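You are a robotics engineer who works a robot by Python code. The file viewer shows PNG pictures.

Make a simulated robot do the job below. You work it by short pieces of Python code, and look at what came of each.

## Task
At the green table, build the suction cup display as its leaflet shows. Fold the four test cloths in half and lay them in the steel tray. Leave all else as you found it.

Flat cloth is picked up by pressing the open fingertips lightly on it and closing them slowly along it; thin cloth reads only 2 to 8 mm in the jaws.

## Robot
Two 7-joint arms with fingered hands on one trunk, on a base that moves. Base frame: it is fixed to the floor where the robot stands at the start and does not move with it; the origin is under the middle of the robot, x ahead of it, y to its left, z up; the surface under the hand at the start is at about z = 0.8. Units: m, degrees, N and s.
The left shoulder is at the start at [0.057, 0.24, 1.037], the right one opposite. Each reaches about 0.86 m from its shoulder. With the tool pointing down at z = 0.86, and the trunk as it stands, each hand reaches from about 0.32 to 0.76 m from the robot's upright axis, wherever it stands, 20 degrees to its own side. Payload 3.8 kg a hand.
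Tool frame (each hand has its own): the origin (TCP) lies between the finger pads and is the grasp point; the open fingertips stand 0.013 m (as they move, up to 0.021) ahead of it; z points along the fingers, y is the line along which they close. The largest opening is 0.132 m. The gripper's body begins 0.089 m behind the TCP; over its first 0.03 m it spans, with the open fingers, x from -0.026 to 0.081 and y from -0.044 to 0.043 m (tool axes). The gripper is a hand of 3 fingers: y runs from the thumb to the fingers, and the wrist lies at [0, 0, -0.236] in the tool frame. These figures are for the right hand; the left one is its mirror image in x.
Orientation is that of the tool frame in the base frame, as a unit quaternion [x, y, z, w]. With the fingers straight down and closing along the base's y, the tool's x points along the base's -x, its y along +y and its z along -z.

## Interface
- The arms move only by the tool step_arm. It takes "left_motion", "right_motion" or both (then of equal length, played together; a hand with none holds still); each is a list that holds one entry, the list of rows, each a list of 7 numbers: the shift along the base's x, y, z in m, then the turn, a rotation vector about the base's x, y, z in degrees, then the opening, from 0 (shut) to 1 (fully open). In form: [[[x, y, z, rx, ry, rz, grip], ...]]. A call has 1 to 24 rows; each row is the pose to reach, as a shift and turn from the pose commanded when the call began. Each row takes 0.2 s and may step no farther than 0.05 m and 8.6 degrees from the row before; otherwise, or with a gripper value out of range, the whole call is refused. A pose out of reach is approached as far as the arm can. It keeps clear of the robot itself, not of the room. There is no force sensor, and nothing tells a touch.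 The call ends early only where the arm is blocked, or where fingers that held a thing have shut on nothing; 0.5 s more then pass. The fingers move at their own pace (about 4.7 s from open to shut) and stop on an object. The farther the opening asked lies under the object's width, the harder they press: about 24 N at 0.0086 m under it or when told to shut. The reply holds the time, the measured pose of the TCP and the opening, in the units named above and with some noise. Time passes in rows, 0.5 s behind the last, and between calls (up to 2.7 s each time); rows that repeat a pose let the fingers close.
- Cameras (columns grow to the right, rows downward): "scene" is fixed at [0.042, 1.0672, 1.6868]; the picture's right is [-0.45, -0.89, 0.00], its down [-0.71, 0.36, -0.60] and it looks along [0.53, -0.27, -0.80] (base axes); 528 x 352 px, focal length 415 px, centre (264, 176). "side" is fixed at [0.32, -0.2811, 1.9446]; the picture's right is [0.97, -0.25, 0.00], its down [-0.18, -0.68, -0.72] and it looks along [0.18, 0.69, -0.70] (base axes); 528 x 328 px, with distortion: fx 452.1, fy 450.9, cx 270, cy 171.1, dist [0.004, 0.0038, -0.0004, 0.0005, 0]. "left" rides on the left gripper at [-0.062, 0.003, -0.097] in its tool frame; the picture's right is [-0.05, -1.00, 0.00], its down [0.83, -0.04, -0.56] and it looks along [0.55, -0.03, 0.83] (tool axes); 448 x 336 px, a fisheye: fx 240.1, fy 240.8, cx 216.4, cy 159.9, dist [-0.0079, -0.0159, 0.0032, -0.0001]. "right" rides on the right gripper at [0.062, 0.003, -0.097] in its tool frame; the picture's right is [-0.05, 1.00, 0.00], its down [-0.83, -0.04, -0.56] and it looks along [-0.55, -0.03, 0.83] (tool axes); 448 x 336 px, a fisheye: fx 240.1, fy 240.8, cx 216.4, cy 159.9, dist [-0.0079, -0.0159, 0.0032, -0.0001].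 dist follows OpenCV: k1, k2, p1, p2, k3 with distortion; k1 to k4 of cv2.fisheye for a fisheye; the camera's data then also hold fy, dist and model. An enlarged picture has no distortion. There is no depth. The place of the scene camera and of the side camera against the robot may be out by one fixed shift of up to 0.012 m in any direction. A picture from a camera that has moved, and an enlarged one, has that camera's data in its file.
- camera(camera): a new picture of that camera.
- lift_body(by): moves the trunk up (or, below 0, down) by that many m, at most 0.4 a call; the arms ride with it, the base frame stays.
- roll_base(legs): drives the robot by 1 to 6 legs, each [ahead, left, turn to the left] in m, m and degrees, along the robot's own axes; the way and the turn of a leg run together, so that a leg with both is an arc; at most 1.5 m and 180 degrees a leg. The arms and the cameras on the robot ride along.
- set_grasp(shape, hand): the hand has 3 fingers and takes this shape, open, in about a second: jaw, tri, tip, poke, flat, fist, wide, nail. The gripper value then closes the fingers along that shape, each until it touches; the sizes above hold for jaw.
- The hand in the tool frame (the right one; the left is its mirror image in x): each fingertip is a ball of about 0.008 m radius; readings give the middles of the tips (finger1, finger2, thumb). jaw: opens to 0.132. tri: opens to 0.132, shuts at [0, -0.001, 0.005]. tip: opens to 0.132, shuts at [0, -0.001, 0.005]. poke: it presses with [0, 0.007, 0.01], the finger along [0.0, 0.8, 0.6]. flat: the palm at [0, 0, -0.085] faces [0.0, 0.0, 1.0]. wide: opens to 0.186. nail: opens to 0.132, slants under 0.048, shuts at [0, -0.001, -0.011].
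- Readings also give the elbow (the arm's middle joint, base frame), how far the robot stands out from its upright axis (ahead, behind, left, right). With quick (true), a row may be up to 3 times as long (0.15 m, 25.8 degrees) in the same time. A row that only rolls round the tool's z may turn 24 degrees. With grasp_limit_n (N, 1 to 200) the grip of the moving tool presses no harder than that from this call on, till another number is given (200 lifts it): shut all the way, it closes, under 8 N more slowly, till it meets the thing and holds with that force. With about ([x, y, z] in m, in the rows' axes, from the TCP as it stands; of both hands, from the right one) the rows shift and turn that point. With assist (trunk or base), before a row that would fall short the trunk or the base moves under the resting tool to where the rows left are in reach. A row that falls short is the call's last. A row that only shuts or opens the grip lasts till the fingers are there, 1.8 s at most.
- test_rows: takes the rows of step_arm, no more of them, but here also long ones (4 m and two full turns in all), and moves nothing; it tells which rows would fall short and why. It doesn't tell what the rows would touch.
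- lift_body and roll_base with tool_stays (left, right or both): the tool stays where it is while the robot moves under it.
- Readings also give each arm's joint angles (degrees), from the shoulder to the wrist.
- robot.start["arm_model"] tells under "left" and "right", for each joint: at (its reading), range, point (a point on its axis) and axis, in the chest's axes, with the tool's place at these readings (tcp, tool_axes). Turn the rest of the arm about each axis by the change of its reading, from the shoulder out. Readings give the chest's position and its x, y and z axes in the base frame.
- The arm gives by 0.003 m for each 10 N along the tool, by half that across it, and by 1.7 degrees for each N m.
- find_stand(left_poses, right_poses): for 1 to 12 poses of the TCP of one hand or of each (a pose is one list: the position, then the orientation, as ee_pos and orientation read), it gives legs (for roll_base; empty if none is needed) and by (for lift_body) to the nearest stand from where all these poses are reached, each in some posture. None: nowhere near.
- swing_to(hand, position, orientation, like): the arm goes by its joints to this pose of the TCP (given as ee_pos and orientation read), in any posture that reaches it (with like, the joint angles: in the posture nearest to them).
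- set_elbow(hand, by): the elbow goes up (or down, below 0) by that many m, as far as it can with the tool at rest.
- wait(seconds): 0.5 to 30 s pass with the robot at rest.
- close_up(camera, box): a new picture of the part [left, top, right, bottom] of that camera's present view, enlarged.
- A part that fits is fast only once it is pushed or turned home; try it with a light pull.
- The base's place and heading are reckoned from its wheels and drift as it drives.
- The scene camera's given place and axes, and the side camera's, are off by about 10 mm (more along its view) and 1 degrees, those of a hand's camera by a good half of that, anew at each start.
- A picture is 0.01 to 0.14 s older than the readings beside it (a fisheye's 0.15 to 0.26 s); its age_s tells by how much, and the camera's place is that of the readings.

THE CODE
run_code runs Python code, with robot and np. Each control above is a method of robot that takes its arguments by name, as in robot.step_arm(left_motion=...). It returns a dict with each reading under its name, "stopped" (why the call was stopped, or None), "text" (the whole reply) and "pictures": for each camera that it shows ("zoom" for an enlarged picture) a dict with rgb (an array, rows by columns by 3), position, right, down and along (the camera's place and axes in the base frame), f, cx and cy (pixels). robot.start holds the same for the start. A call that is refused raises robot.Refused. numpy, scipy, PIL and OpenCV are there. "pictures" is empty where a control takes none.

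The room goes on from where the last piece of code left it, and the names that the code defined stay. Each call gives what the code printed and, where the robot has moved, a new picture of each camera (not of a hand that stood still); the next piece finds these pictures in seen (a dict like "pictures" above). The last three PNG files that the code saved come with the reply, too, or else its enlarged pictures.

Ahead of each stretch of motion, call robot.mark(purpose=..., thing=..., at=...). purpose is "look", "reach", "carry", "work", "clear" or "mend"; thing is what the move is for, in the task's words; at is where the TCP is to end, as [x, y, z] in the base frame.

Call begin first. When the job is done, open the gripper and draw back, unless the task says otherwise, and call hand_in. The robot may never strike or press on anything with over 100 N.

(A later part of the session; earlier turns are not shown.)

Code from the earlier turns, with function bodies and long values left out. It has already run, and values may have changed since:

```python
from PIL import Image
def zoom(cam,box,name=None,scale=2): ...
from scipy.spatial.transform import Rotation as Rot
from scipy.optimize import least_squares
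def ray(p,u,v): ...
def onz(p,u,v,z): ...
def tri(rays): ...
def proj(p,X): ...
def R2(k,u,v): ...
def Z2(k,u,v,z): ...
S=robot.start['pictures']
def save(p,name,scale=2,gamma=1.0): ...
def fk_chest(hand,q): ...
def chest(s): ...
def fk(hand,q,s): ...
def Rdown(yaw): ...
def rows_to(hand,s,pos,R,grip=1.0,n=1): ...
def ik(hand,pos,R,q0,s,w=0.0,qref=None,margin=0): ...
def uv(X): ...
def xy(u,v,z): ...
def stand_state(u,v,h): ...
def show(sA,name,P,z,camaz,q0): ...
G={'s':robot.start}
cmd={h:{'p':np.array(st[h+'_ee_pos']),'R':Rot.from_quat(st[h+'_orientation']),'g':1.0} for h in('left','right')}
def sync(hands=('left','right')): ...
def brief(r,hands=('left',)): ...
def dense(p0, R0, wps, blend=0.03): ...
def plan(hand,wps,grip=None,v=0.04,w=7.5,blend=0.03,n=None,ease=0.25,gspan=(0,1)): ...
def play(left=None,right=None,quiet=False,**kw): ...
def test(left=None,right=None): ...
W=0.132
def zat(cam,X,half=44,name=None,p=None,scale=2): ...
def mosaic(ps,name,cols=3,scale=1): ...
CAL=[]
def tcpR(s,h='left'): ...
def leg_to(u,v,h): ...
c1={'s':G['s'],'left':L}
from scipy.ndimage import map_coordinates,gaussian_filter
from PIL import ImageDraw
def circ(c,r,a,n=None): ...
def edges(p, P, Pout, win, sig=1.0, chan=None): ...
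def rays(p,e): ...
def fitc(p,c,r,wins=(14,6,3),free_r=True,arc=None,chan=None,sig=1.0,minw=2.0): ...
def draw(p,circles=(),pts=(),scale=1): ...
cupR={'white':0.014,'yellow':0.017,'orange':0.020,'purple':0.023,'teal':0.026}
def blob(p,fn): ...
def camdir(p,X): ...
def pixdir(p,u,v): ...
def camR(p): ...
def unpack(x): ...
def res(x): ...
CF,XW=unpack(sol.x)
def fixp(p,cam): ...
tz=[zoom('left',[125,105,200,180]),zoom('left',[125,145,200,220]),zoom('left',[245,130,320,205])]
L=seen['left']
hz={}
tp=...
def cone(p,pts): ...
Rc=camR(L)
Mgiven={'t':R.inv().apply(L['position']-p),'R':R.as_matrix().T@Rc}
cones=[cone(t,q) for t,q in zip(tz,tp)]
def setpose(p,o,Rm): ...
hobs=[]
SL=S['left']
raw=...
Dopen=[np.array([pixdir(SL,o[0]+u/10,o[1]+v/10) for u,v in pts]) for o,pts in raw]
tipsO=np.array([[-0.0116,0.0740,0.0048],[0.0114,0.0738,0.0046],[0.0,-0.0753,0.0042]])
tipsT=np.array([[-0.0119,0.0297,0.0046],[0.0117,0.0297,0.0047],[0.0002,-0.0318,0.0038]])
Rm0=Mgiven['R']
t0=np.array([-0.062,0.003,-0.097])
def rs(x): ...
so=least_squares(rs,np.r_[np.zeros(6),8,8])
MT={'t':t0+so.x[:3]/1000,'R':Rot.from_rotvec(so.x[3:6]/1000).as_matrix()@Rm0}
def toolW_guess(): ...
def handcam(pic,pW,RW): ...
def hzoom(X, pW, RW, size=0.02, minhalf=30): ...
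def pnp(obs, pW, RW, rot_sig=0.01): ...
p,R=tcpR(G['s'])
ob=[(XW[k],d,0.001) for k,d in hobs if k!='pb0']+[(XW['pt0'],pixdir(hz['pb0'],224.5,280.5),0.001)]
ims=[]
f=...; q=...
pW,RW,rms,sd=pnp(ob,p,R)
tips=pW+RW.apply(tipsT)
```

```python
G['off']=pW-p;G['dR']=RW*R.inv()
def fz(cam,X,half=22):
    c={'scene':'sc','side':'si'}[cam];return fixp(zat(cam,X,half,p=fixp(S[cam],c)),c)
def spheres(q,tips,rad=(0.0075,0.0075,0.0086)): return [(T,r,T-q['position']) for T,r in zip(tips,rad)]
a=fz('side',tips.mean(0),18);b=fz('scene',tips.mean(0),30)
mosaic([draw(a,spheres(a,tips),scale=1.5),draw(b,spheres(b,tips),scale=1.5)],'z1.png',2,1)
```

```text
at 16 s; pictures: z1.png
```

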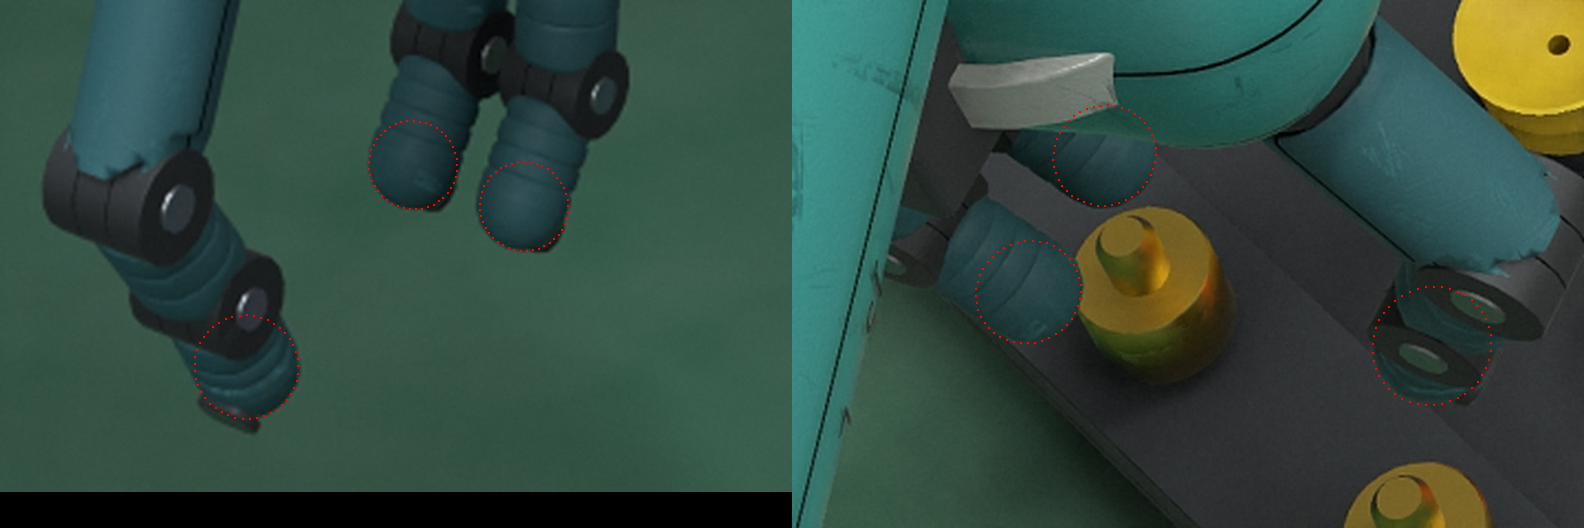

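```python
def told(PW): return np.array(PW,float)-G['off']
def Rt(camaz): return Rdown(camaz+13.3)
RP=Rt(-60)
def grasp_pt(X,R,z,dy=0.0015): P=np.array([X[0],X[1],z])-R.apply([0,dy,0]);P[2]=z;return P
P=grasp_pt(XW['pb0'],RP,0.8395)
rows=plan('left',[(told(P+[0,0,0.045]),RP),(told(P),RP)],grip=0.036/W,v=0.025)
print(len(rows),test(left=rows))
robot.mark(purpose='reach',thing='first brass pin',at=list(map(float,told(P))))
r=play(left=rows)
pW,RW=toolW_guess();print(pW,P)
def pincircles(X,n=None):
    n=np.array([0,0,1.]) if n is None else np.array(n)
    return [(X,0.0116,n),(X+n*0.0127,0.0035,n),(X-n*0.024,0.012,n)]
q=hzoom(XW['pb0'],pW,RW,0.035);tips=pW+RW.apply(r['left_fingertips'])
a=fz('side',XW['pb0'],18)
mosaic([draw(q,pincircles(XW['pb0'])+spheres(q,tips),scale=1.5),draw(a,pincircles(XW['pb0'])+spheres(a,tips),scale=1.5)],'z1.png',2)
```

```text
6 True
t 17.6 stopped None | left p [0.4568 1.0825 0.8403] (cmd [0.4566 1.0823 0.8403]) z-axis [ 0.001 -0.003 -1.   ] w 0.0365 q [ 102  123  -83  106  -73   77 -103] elbow(uv) [0.47 1.14 1.13] | base [-0.1291, 0.7812, -27.1] chest [-0.0852, 0.7573, 1.0312]
[0.4552 1.0857 0.8395] [0.455  1.0855 0.8395]
at 18 s; pictures: scene, left, side, z1.png
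```

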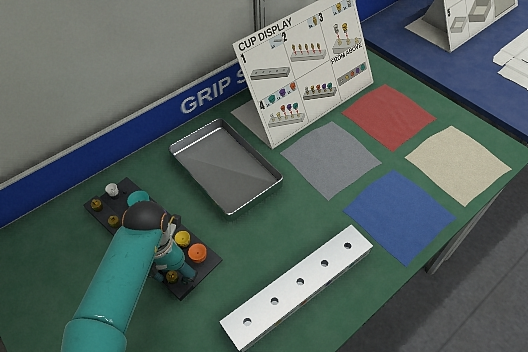

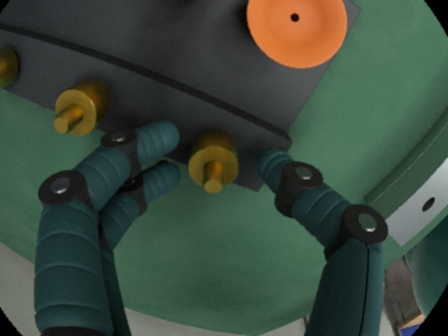

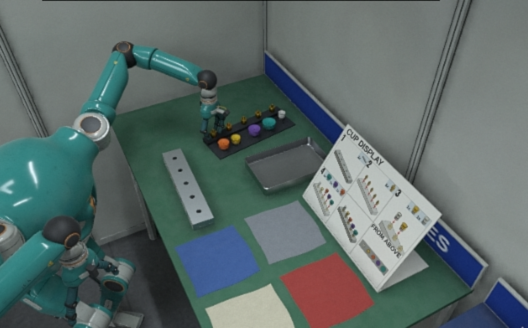

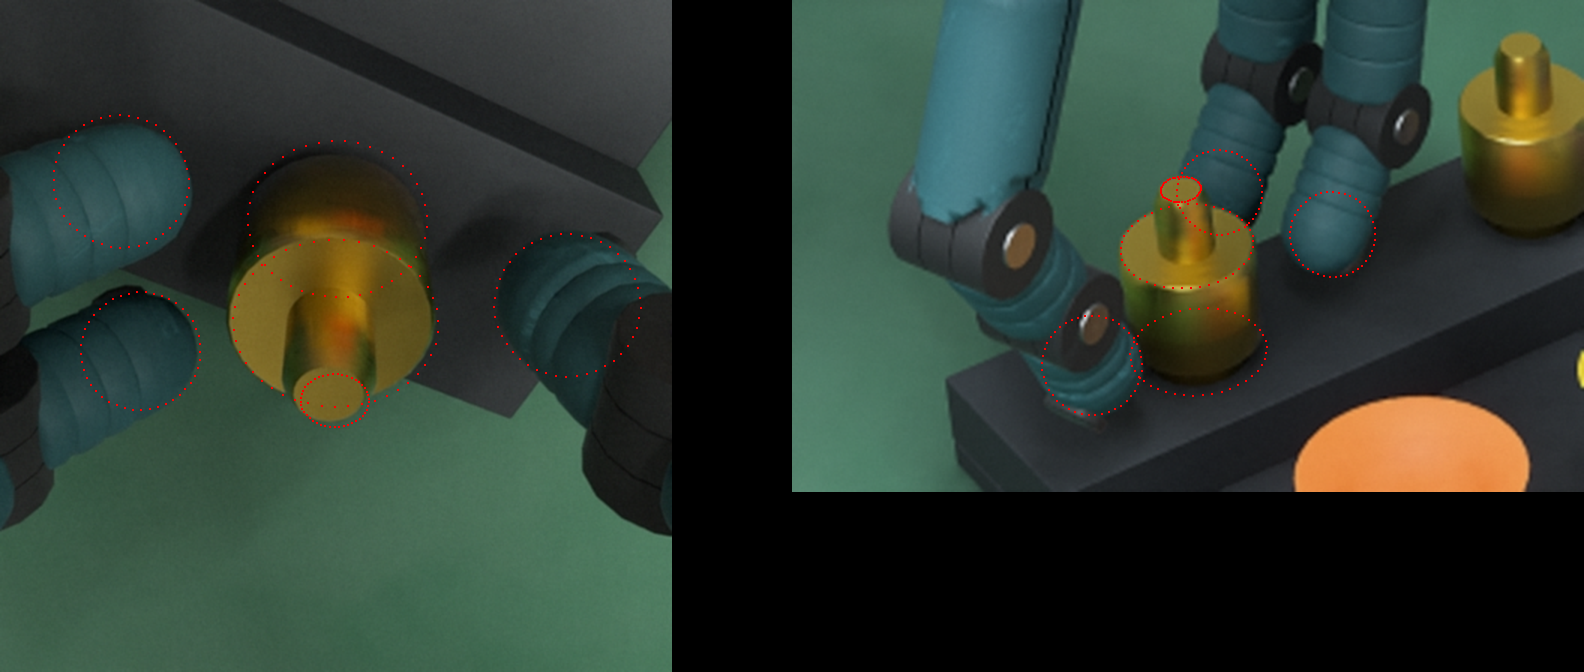

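```python
def hold(g,n=1): return [[0,0,0,0,0,0,float(g)]]*n
r=play(left=hold(0.0),grasp_limit_n=30);print(r['left_fingertips'])
robot.mark(purpose='carry',thing='first brass pin',at=list(map(float,told([XW['h0'][0],XW['h0'][1],0.855]))))
rows=plan('left',[(cmd['left']['p']+[0,0,0.05],None)],v=0.02)
r=play(left=rows);print(r['left_fingertips'])
pW,RW=toolW_guess()
Xp=XW['pb0']+[0,0,0.05]
q=hzoom(Xp-[0,0,0.01],pW,RW,0.03);tips=pW+RW.apply(r['left_fingertips'])
a=fz('side',Xp-[0,0,0.02],18);b=fz('scene',Xp-[0,0,0.02],18)
mosaic([draw(q,pincircles(Xp)+spheres(q,tips),scale=1.5),draw(a,pincircles(Xp)+spheres(a,tips),scale=1.5)],'z1.png',2)
save(b,'z2.png',1.5)
```

```text
t 19.2 stopped None | left p [0.4568 1.0828 0.8399] (cmd [0.4566 1.0823 0.8403]) z-axis [ 0.001 -0.003 -1.   ] w 0.0157 q [ 102  123  -83  106  -73   77 -103] elbow(uv) [0.47 1.14 1.13] | base [-0.1291, 0.7811, -27.1] chest [-0.0853, 0.7574, 1.0311]
[[-0.0119, 0.0152, 0.0047], [0.0122, 0.0145, 0.005], [-0.0001, -0.0148, 0.0031]]
t 20.3 stopped None | left p [0.4571 1.0831 0.8902] (cmd [0.4566 1.0823 0.8903]) z-axis [ 0.003 -0.003 -1.   ] w 0.0157 q [ 107  124  -78  104  -72   86 -103] elbow(uv) [0.47 1.15 1.14] | base [-0.1291, 0.7812, -27.1] chest [-0.0852, 0.7574, 1.0309]
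[[-0.0119, 0.0152, 0.0047], [0.0122, 0.0145, 0.005], [-0.0001, -0.0148, 0.0031]]
at 20 s; pictures: scene, left, side, z1.png, z2.png
```

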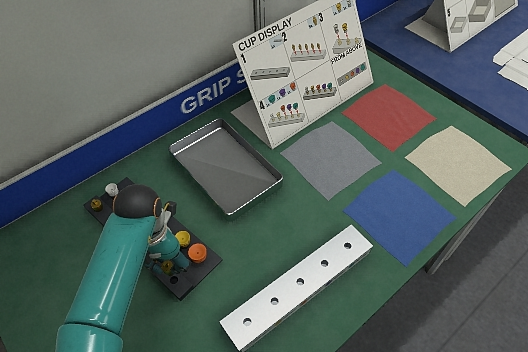

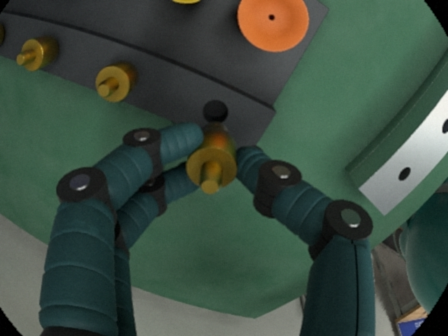

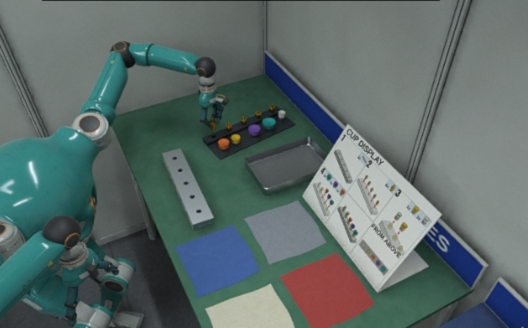

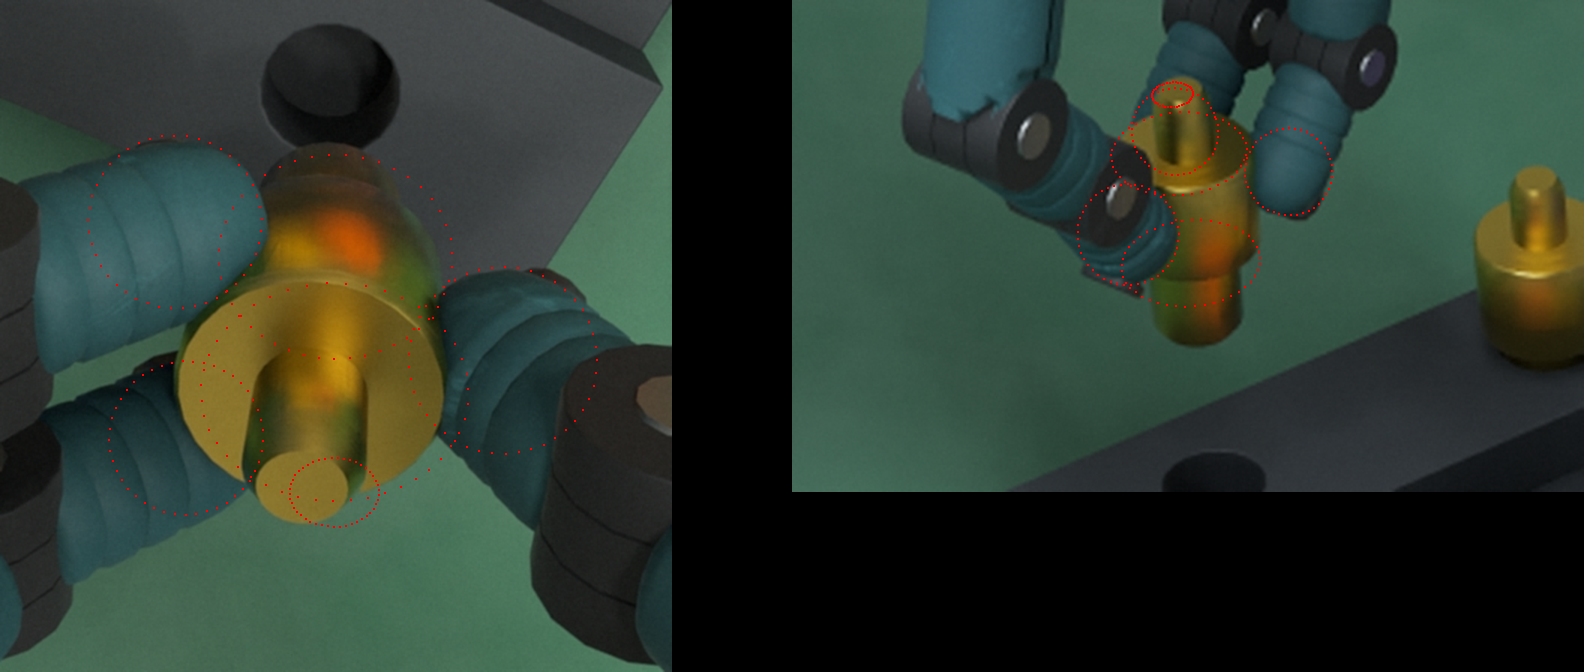

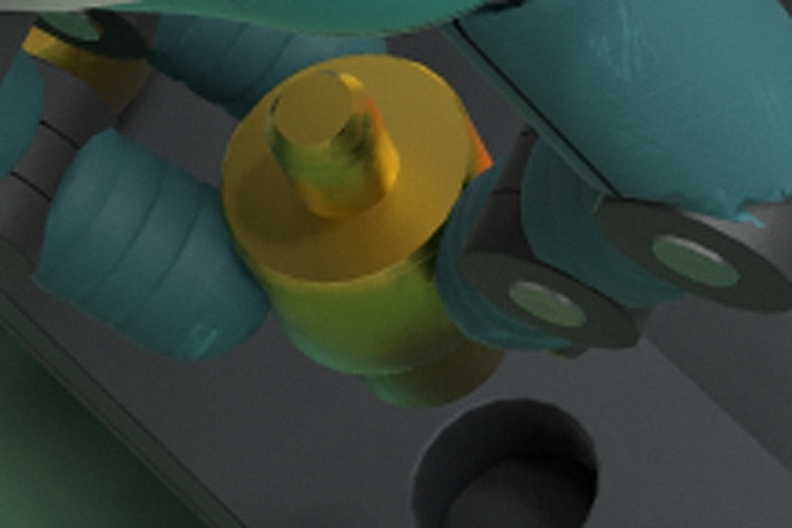

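```python
def frame(n):
    n=np.array(n,float)/np.linalg.norm(n);e1=np.array([1.,0,0]);e1-=n*(e1@n);e1/=np.linalg.norm(e1);return np.stack([e1,np.cross(n,e1),n],1)
def finger_spheres(pW,RW,tipsT):
    out=[]
    for j,T in enumerate(np.array(tipsT)):
        sg=-1 if j==2 else 1
        for dy,dz,r in[(0,0,.009),(.005,-.005,.009),(.010,-.011,.010),(.016,-.017,.012),(.021,-.026,.011),(.026,-.035,.012),(.029,-.044,.013),(.022,-.058,.012),(.014,-.072,.012)]:
            out.append((pW+RW.apply(T+[0,sg*dy,dz]),r))
    for dz in(-.11,-.14,-.17,-.2,-.236): out.append((pW+RW.apply([0,0,dz]),0.038 if dz>-.2 else .05))
    return out
def samples(prof,rings,o,X,n,occ=()):
    Fm=frame(n);ol=Fm.T@(o-X);pz=np.array([a for a,b in prof]);pr=np.array([b for a,b in prof]);Sx=[]
    for k in rings:
        for a in np.radians(np.arange(0,360,5)): Sx.append((k,k,0.,a,0))
    az=np.arctan2(ol[1],ol[0]);D=np.hypot(ol[0],ol[1])
    for k in range(len(prof)-1):
        if abs(pr[k]-pr[k+1])<1e-5 and abs(pz[k]-pz[k+1])>0.003 and D>pr[k]:
            for sg in(-1,1):
                for t in np.linspace(.08,.92,12): Sx.append((k,k+1,t,az+sg*np.arccos(pr[k]/D),1))
    Sx=np.array(Sx);Pl=local(prof,Sx)
    d=ol-Pl;d/=np.linalg.norm(d,axis=1)[:,None];T=np.arange(0.0008,0.06,0.0004);Q=Pl[:,None,:]+T[None,:,None]*d[:,None,:]
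    o_=np.argsort(pz+np.arange(len(pz))*-1e-9);rr=np.interp(Q[...,2],pz[o_],pr[o_],left=-1,right=-1)
    vis=~np.any(np.hypot(Q[...,0],Q[...,1])<rr-0.00005,axis=1)
    Pw=X+Pl@Fm.T;dw=d@Fm.T;Lw=np.linalg.norm(o-Pw,axis=1)
    for c,r in occ:
        if np.linalg.norm(c-o)<r+0.035: continue
        t=np.clip(np.sum((c-Pw)*dw,1),0,Lw);vis&=np.linalg.norm(Pw+t[:,None]*dw-c,axis=1)>r
    return Sx[vis]
def local(prof,Sx,da=0,dt=0):
    P=np.array(prof);k0=Sx[:,0].astype(int);k1=Sx[:,1].astype(int);t=Sx[:,2]+dt*Sx[:,4];a=Sx[:,3]+da*(1-Sx[:,4])
    z=P[k0,0]*(1-t)+P[k1,0]*t;r=P[k0,1]*(1-t)+P[k1,1]*t
    return np.stack([r*np.cos(a),r*np.sin(a),z],1)
def findedge(p,a,nn,win,sig=1.0):
    img=gaussian_filter(np.sqrt(p['rgb'].astype(float))*16,(sig,sig,0))
    s=np.arange(-win,win+0.01,0.25);pts=a[:,None,:]+s[None,:,None]*nn[:,None,:]
    prof=np.stack([map_coordinates(img[:,:,k],[pts[...,1]-0.5,pts[...,0]-0.5],order=1,mode='nearest') for k in range(3)],-1)
    m=np.linalg.norm(np.gradient(prof,axis=1)*4,axis=2);i=(m*np.exp(-0.5*(s/win)**2)).argmax(1);e=pts[np.arange(len(a)),i];w=m[np.arange(len(a)),i]
    H,Wd=img.shape[:2];return e,(i>0)&(i<len(s)-1)&(e[:,0]>2)&(e[:,0]<Wd-2)&(e[:,1]>2)&(e[:,1]<H-2)&(w>2.0)
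def fitrev(pics,prof_fn,rings,X,n,dims=(),wins=(2.5,1.5,0.8,0.5,0.4),occ=(),tilt_sig=0.05,pos_sig=5.):
    X=np.array(X,float);n=np.array(n,float);x=np.r_[np.zeros(5),dims]
    get=lambda x:(X+x[:3]/1000,Rot.from_rotvec([x[3]/100,x[4]/100,0]).apply(n),prof_fn(*x[5:]))
    for wm in wins:
        Xc,nc,pf=get(x);data=[]
        for p in pics:
            Sx=samples(pf,rings,p['position'],Xc,nc,occ)
            if len(Sx)<5: continue
            Fm=frame(nc);a=proj(p,Xc+local(pf,Sx)@Fm.T);b=proj(p,Xc+local(pf,Sx,0.01,0.01)@Fm.T);t=b-a;nn=np.stack([t[:,1],-t[:,0]],1);nn/=np.linalg.norm(nn,axis=1)[:,None]
            mmpx=1000*abs((Xc-p['position'])@p['along'])/p['f'];e,ok=findedge(p,a,nn,max(2.5,wm/mmpx));data.append((p,Sx[ok],e[ok],nn[ok],mmpx))
        def f(x):
            Xc,nc,pf=get(x);Fm=frame(nc)
            return np.concatenate([np.sum((proj(p,Xc+local(pf,Sx)@Fm.T)-e)*nn,1)*mm/max(0.12,wm/4) for p,Sx,e,nn,mm in data]+[x[3:5]/100/tilt_sig*3,x[:3]/pos_sig,(x[5:]-np.array(dims))/3])
        s=least_squares(f,x,loss='cauchy');x=s.x
    Xc,nc,pf=get(x);return {'X':Xc,'n':nc,'dims':x[5:],'prof':pf,'inl':float(np.mean(np.abs(s.fun)<1.5)),'N':len(s.fun),'rings':rings}
def drawrev(p,f,occ=(),scale=1.5):
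    im=Image.fromarray(p['rgb']).resize((int(p['rgb'].shape[1]*scale),int(p['rgb'].shape[0]*scale)),Image.LANCZOS);d=ImageDraw.Draw(im)
    Sx=samples(f['prof'],f['rings'],p['position'],f['X'],f['n'],occ)
    if len(Sx):
        for u,v in proj(p,f['X']+local(f['prof'],Sx)@frame(f['n']).T)*scale: d.ellipse([u-1,v-1,u,v],fill=(255,0,0))
    return np.array(im)
def pinprof(Lb=20,Lt=39,rs=8,c=2.5,rt=6.5,hs=12.7,r5=5):
    return np.array([(hs,3.5),(hs-2.5,r5),(0,r5),(0,11.6),(-0.4,12),(-Lb,12),(-Lb,rs),(-Lt+c,rs),(-Lt,rt)])/1000
PINR=[0,3,5,7]
def locate(keys,show=None,win=(16,7,3)):
    p,R=tcpR(G['s']);pW,RW=toolW_guess();ob=[];ims=[]
    occ=finger_spheres(pW,RW,G['s']['left_fingertips'])[:27]
    for k in keys:
        o=pW+RW.apply(MT['t']);X=XW[k];d=(X-o)/np.linalg.norm(X-o)
        if any(np.linalg.norm(np.cross(c-o,d))<r+0.001 for c,r in occ): continue
        if k[0]=='h' or k[:2]=='rh': r0,ch=0.0085,[-1,-1,-1]
        elif k[:2]=='pb': r0,ch=0.0116,None
        elif k[:2]=='c_': r0,ch=0.0019,[-1,-1,-1]
        else: r0,ch=cupR[k[2:]],None
        q=hzoom(X,pW,RW,max(0.02,r0*1.5))
        if q is None: continue
        try:
            if k[:2]=='pb':
                f=fitrev([q],pinprof,[0,3],X,[0,0,1],tilt_sig=1e-4);f={'c':f['X'],'r':r0,'inl':f['inl']*1.3}
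            else: f=fitc(q,X,r0,wins=win,chan=ch)
        except Exception as e: continue
        if f['inl']>0.6 and abs(f['r']/r0-1)<0.08: ob.append((X,camdir(q,f['c']),0.001));ims.append(draw(q,[(f['c'],f['r'])]))
        else: print('skip',k,round(f['inl'],2))
    pW2,RW2,rms,sd=pnp(ob,pW,RW,rot_sig=0.004)
    G['off']=pW2-p;G['dR']=RW2*R.inv();print('locate n',len(ob),'shift',(pW2-pW)*1000,'off',G['off']*1000,'dR',G['dR'].as_rotvec(degrees=True).round(2),'rms %.2f'%rms,'sd',sd[:3].round(2))
    if show: mosaic(ims,show,4,0.6)
    return pW2,RW2
pW,RW=locate(['pb1','pb2','h0','h1','r_orange'])
occ=finger_spheres(pW,RW,G['s']['left_fingertips'])
q=hzoom(Xp-[0,0,0.01],pW,RW,0.03)
X0p=Xp+RW.apply([0,0.002,0])
f=fitrev([q,a,b],pinprof,PINR,X0p,[0,0,1],dims=(20,38,8,2.5,6.5,12.7,5),occ=occ);print({k:v for k,v in f.items() if k!='prof'})
print('in tool',RW.inv().apply(f['X']-pW),RW.inv().apply(f['n']))
mosaic([drawrev(q,f,occ),drawrev(a,f,occ)],'z1.png',2);save(drawrev(b,f,occ),'z2.png',1)
```

```text
locate n 4 shift [-1.0218 -0.8674 -2.4623] off [-2.5781  2.3073 -3.2483] dR [-0.23 -0.86  0.35] rms 1.76 sd [0.19 0.29 0.33]
{'X': array([0.457 , 1.0871, 0.8943]), 'n': array([0.0217, 0.0165, 0.9996]), 'dims': array([19.5672, 38.646 ,  7.7626,  1.854 ,  6.5   , 12.4138,  4.8271]), 'inl': 0.7254901960784313, 'N': 510, 'rings': [0, 3, 5, 7]}
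in tool [-0.0006  0.003  -0.0073] [-0.0208  0.035  -0.9992]
at 20 s; pictures: z1.png, z2.png
```

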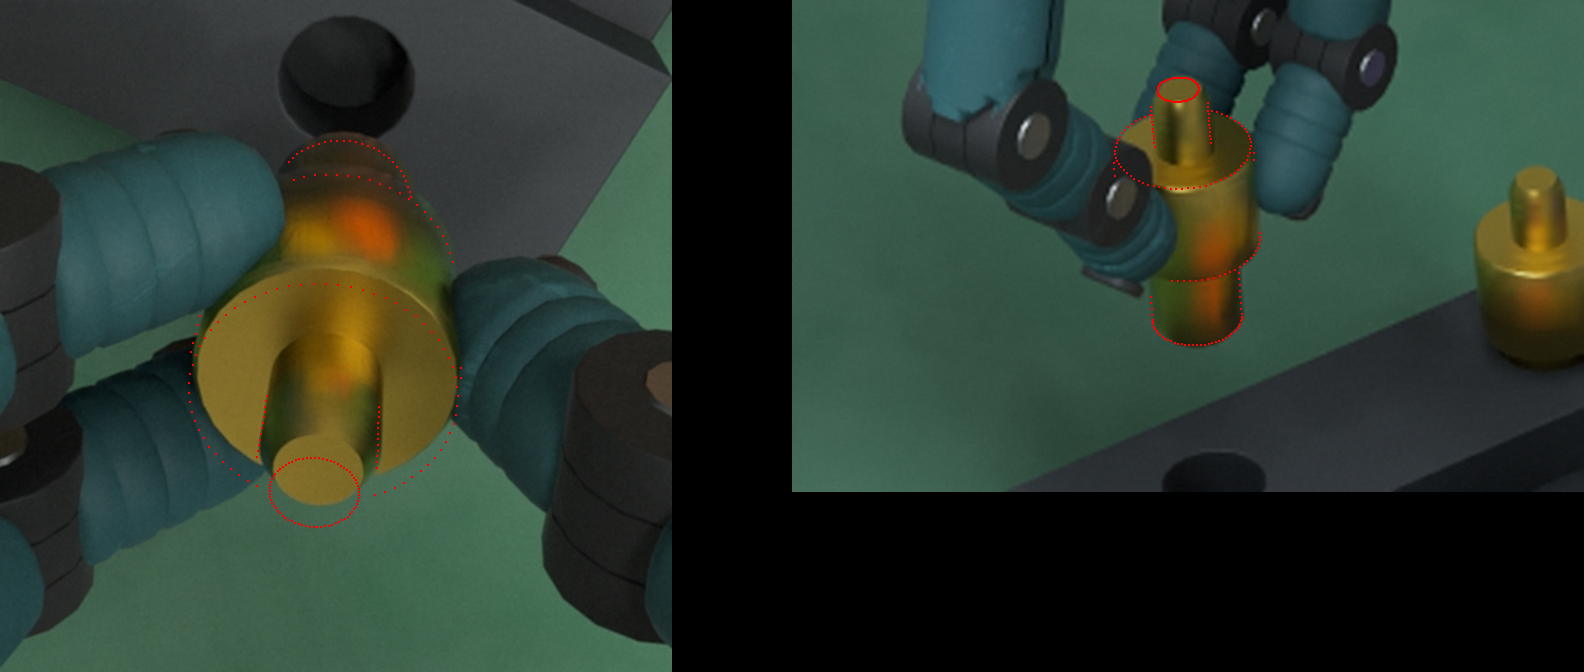

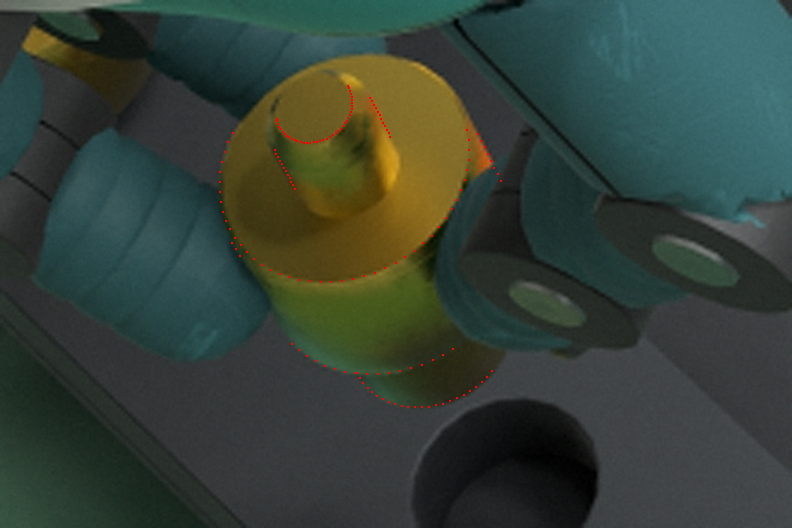

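```python
def remeasure(k,cams=('side','scene'),show=False):
    out={}
    for cam in cams:
        q=fz(cam,XW[k],22)
        try:
            if k[:2]=='pb':
                f=fitrev([q],pinprof,[0,3],XW[k],[0,0,1],tilt_sig=1e-4);o=q['position'];d=f['X']-o;c=o+d*(XW[k][2]-o[2])/d[2];inl=f['inl']
            else:
                f=fitc(q,XW[k],0.0085 if k[0]=='h' else cupR[k[2:]],wins=(12,6,3),chan=[-1,-1,-1] if k[0]=='h' else None);c=f['c'];inl=f['inl']
            out[cam]=(((c-XW[k])*1000).round(2)[:2],round(inl,2))
        except Exception as e: out[cam]=None
    return out
for k in['pb1','pb2','pb3','pb4','r_orange','r_yellow','r_purple','r_teal','r_white','h0','h1','h4']: print(k,remeasure(k))
```

```text
pb1 {'side': (array([-0.04, -0.01]), 0.85), 'scene': (array([1.02, 1.57]), 0.64)}
pb2 {'side': (array([-0.  ,  0.01]), 0.83), 'scene': (array([-0.99, -1.42]), 0.71)}
pb3 {'side': (array([ 0.17, -0.18]), 0.76), 'scene': (array([ 3.55, -0.8 ]), 0.64)}
pb4 {'side': (array([ 0.18, -0.19]), 0.75), 'scene': (array([-0.  ,  0.05]), 0.92)}
r_orange {'side': (array([ 0.06, -0.56]), np.float64(1.0)), 'scene': (array([-0.02, -0.03]), np.float64(0.99))}
r_yellow {'side': (array([0.01, 0.09]), np.float64(1.0)), 'scene': (array([0.01, 0.06]), np.float64(0.74))}
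r_purple {'side': (array([0.06, 0.28]), np.float64(1.0)), 'scene': (array([-0.46,  1.81]), np.float64(0.15))}
r_teal {'side': (array([-0.05,  0.14]), np.float64(1.0)), 'scene': (array([ 0.01, -3.81]), np.float64(0.08))}
r_white {'side': (array([ 0.05, -0.41]), np.float64(1.0)), 'scene': (array([ 0.03, -0.07]), np.float64(0.99))}
h0 {'side': (array([0.03, 0.1 ]), np.float64(0.93)), 'scene': (array([ 0.03, -0.08]), np.float64(1.0))}
h1 {'side': (array([-0.03, -0.1 ]), np.float64(0.97)), 'scene': (array([ 0.01, -0.06]), np.float64(1.0))}
h4 {'side': (array([-0.05, -0.12]), np.float64(1.0)), 'scene': (array([ 0.05, -0.09]), np.float64(1.0))}
at 20 s; pictures: 124_zoom.png, 125_zoom.png, 126_zoom.png
```

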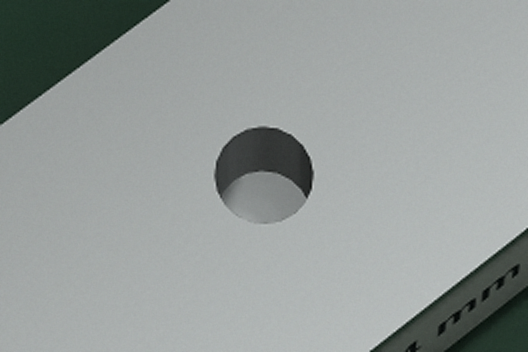

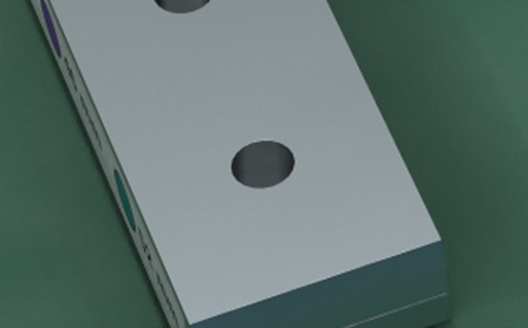

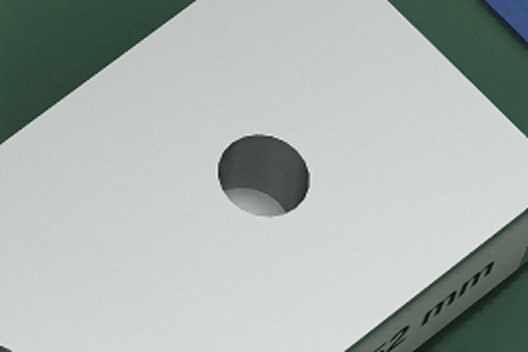

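```python
G['off']=np.array([-0.0016,0.0032,-0.0008]);G['dR']=Rot.from_rotvec([-0.36,-0.43,0.28],degrees=True)
pW,RW=locate(['pb1','pb2','h0','h1','r_orange','c_orange'],show='z1.png')
```

```text
locate n 5 shift [-0.8849 -0.8502 -2.4683] off [-2.4849  2.3498 -3.2683] dR [-0.23 -0.86  0.36] rms 1.72 sd [0.18 0.29 0.33]
at 20 s; pictures: z1.png
```

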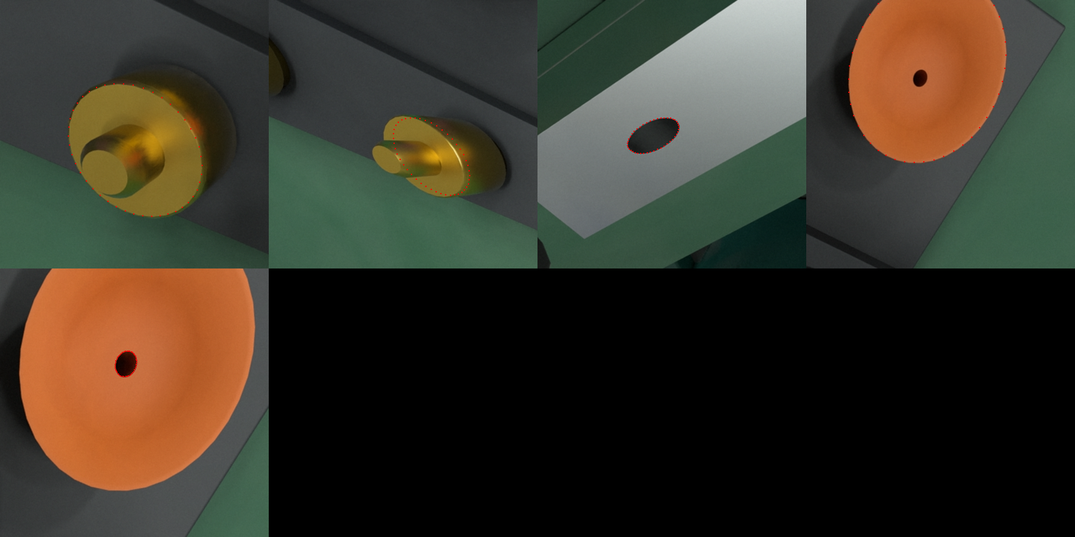

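```python
def locate(keys,show=None,win=(16,7,3),verbose=True):
    p,R=tcpR(G['s']);pW,RW=toolW_guess();ob=[];ims=[];used=[]
    occ=finger_spheres(pW,RW,G['s']['left_fingertips'])[:27]+[(pW+RW.apply(c),r) for c,r in G.get('held',[])]
    for k in keys:
        o=pW+RW.apply(MT['t']);X=XW[k];d=(X-o)/np.linalg.norm(X-o)
        if any(np.linalg.norm(np.cross(c-o,d))<r+0.001 for c,r in occ): continue
        if k[0]=='h': r0,ch=0.0085,[-1,-1,-1]
        elif k[:2]=='rh': r0,ch=0.009,[-1,-1,-1]
        elif k[:2] in('pb','qb'): r0,ch=0.0116,None
        elif k[:2]=='c_': r0,ch=0.0019,[-1,-1,-1]
        else: r0,ch=cupR[k[2:]],None
        q=hzoom(X,pW,RW,max(0.02,r0*1.5))
        if q is None: continue
        best=None
        for w0 in(win,(30,)+tuple(win),(7,3)):
            try: f=fitc(q,X,r0,wins=w0,chan=ch,free_r=(k[:2] not in('pb','qb')))
            except Exception as e: continue
            if abs(f['r']/r0-1)<0.08 and (best is None or f['inl']>best['inl']): best=f
        if best is not None and best['inl']>0.55: ob.append((X,camdir(q,best['c']),0.001 if k[0] in'hc' else 0.0015));ims.append(draw(q,[(best['c'],best['r'])]));used.append(k)
        elif verbose: print('skip',k)
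    pW2,RW2,rms,sd=pnp(ob,pW,RW,rot_sig=0.004)
    G['off']=pW2-p;G['dR']=RW2*R.inv()
    if verbose: print('locate',used,'shift',((pW2-pW)*1000).round(2),'off',(G['off']*1000).round(2),'dR',G['dR'].as_rotvec(degrees=True).round(2),'rms %.2f'%rms,'sd',sd[:3].round(2))
    if show: mosaic(ims,show,4,0.6)
    return pW2,RW2
G['off']=np.array([-0.0016,0.0032,-0.0008]);G['dR']=Rot.from_rotvec([-0.36,-0.43,0.28],degrees=True)
pW,RW=locate(['pb1','pb2','h0','h1','r_orange','c_orange'],show='z3.png')
occ=finger_spheres(pW,RW,G['s']['left_fingertips'])
q=hzoom(Xp-[0,0,0.01],pW,RW,0.03)
f=fitrev([q,a,b],pinprof,PINR,f['X'],f['n'],dims=(20,38,8,2.5,6.5,12.7,5),occ=occ);print({k:v for k,v in f.items() if k!='prof'})
print('in tool',RW.inv().apply(f['X']-pW),RW.inv().apply(f['n']))
mosaic([drawrev(q,f,occ),drawrev(a,f,occ)],'z1.png',2)
```

```text
skip pb1
locate ['pb2', 'h0', 'r_orange', 'c_orange'] shift [-0.67 -0.82 -3.45] off [-2.27  2.38 -4.25] dR [-0.32 -0.55  0.36] rms 0.42 sd [0.19 0.25 0.27]
{'X': array([0.457 , 1.0871, 0.8943]), 'n': array([0.0241, 0.0205, 0.9995]), 'dims': array([19.5779, 38.5952,  7.7875,  1.9041,  6.5   , 12.4018,  4.8491]), 'inl': 0.7306930693069307, 'N': 505, 'rings': [0, 3, 5, 7]}
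in tool [-0.0005  0.0027 -0.0083] [-0.0169  0.0345 -0.9993]
at 20 s; pictures: z3.png, z1.png
```

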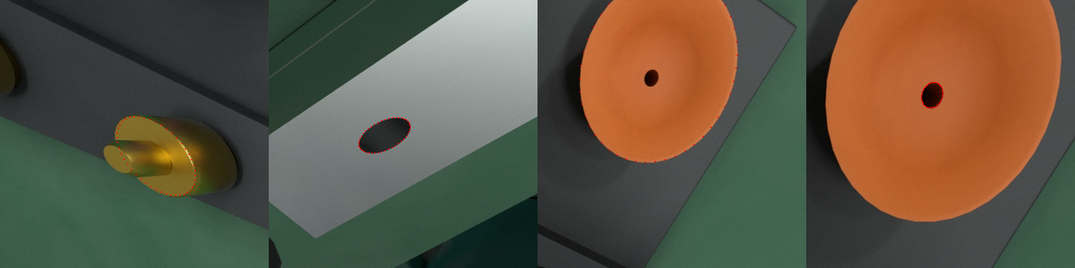

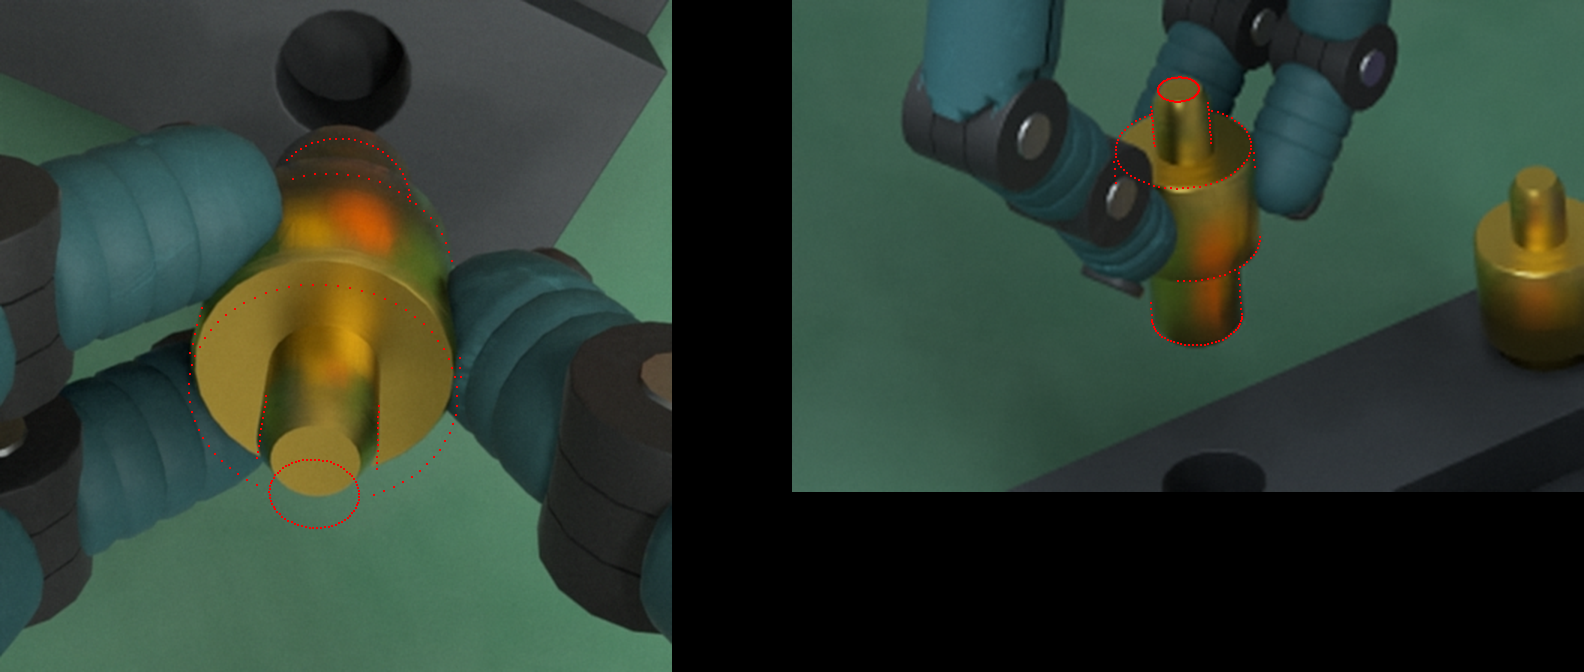

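```python
G['off']=np.array([-0.0016,0.0032,-0.0008]);G['dR']=Rot.from_rotvec([-0.36,-0.43,0.28],degrees=True)
pW,RW=toolW_guess();print(pW,G['s']['left_ee_pos'])
ims=[]
for k,r0 in(('pb1',0.0116),('pb2',0.0116),('h0',0.0085),('h1',0.0085),('r_orange',0.02),('r_yellow',0.017)):
    q=hzoom(XW[k],pW,RW,0.025)
    if q is None: print(k,'none');continue
    f=fitc(q,XW[k],r0,wins=(20,10,5,3),chan=[-1,-1,-1] if k[0]=='h' else None);print(k,(f['c']-XW[k])*1000,f['r']/r0,f['inl'],q['f'],q['cx'],q['cy'])
    ims.append(draw(q,[(XW[k],r0)]))
mosaic(ims,'z1.png',3,1)
r=robot.camera(camera='left');Lp=r['pictures']['left'];print(Lp['position'],Lp['along'],Lp['age_s'])
save(draw(handcam(Lp,pW,RW),[(XW[k],r0) for k,r0 in(('pb1',0.0116),('pb2',0.0116),('h0',0.0085),('h1',0.0085),('r_orange',0.02),('r_yellow',0.017))],scale=3),'z2.png',1)
```

```text
[0.4555 1.0863 0.8894] [0.4571, 1.0831, 0.8902]
pb1 [1.2273 2.6785 0.    ] 1.0181890940604066 0.9166666666666666 968.4 707.4 597.7
pb2 [2.87   3.0252 0.    ] 1.0239423462039998 0.875 534.0 850.4 597.1
h0 [-5.1355 -0.5225  0.    ] 1.0213381941286028 1.0 799.4 -618.3 166.3
h1 none
r_orange [0.275  0.2226 0.    ] 1.0228462656597852 0.75 835.6 -34.2 718.4
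r_yellow none
[0.5029 1.0401 0.9884] [-0.3983  0.383  -0.8336] 0.179
at 20 s; pictures: z1.png, z2.png
```

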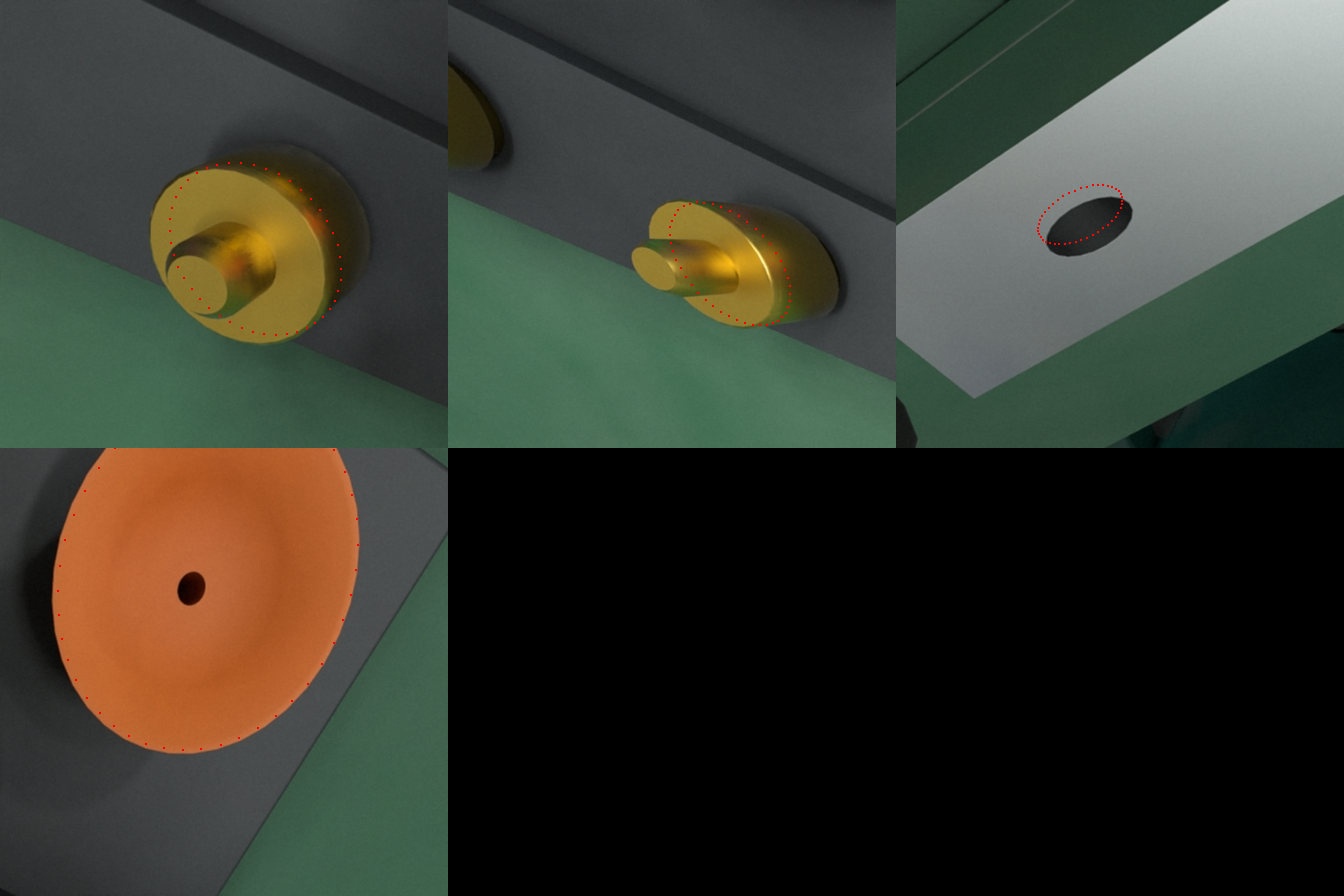

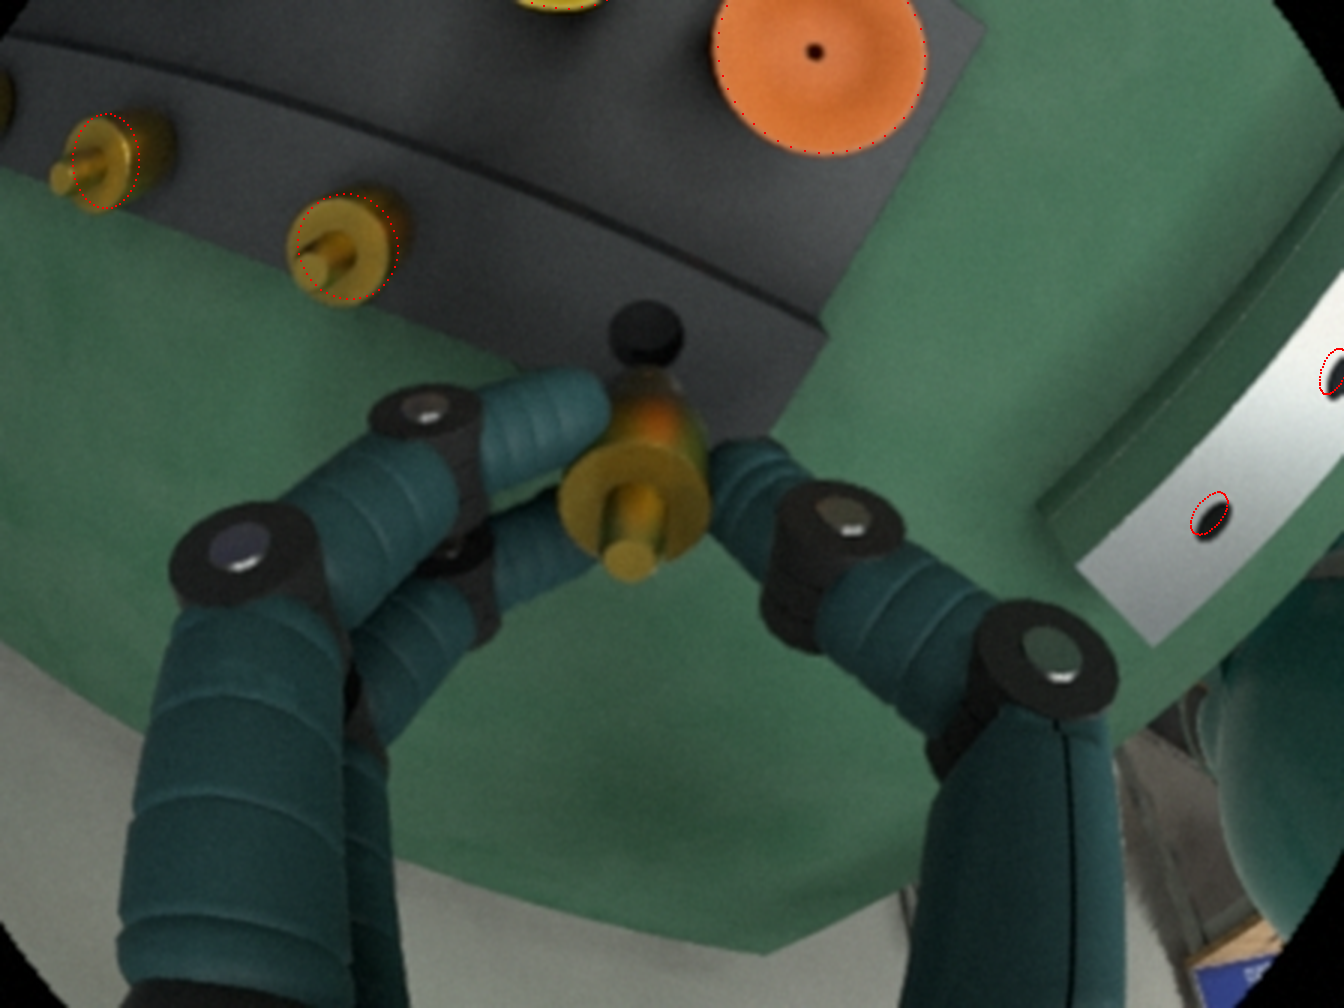

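```python
PD=(19.7,38.6,7.8,2.0,6.5,12.5,4.85)
pinP=lambda:pinprof(*PD)
def settle():
    r=robot.wait(seconds=0.5);G['s']=r;return r
def held_fit(prof,rings,Xt,nt,size=0.03,zc=0.008,**kw):
    # pose of the held part in the tool frame, from the hand camera alone
    pW,RW=toolW_guess();occ=finger_spheres(pW,RW,G['s']['left_fingertips'])[:27]
    X=pW+RW.apply(Xt);n=RW.apply(nt);q=hzoom(X-n*zc,pW,RW,size)
    f=fitrev([q],prof,rings,X,n,occ=occ,**kw)
    return RW.inv().apply(f['X']-pW),RW.inv().apply(f['n']),f,drawrev(q,f,occ)
Xt,nt,f1,im=held_fit(pinP,PINR,[-0.0005,0.003,-0.0048],[-0.017,0.034,-1]);print(Xt,nt,f1['inl'])
save(im,'z1.png',1)
pW,RW=toolW_guess();print('fixed cams:',RW.inv().apply(f['X']-pW),RW.inv().apply(f['n']))
```

```text
[-0.0002  0.0028 -0.0039] [-0.0185  0.036  -0.9999] 0.9675925925925926
Traceback (most recent call last):
  File "code31", line 14, in <module>
    pW,RW=toolW_guess();print('fixed cams:',RW.inv().apply(f['X']-pW),RW.inv().apply(f['n']))
                                                           ~^^^^^
KeyError: 'X'
at 20 s; pictures: z1.png
```

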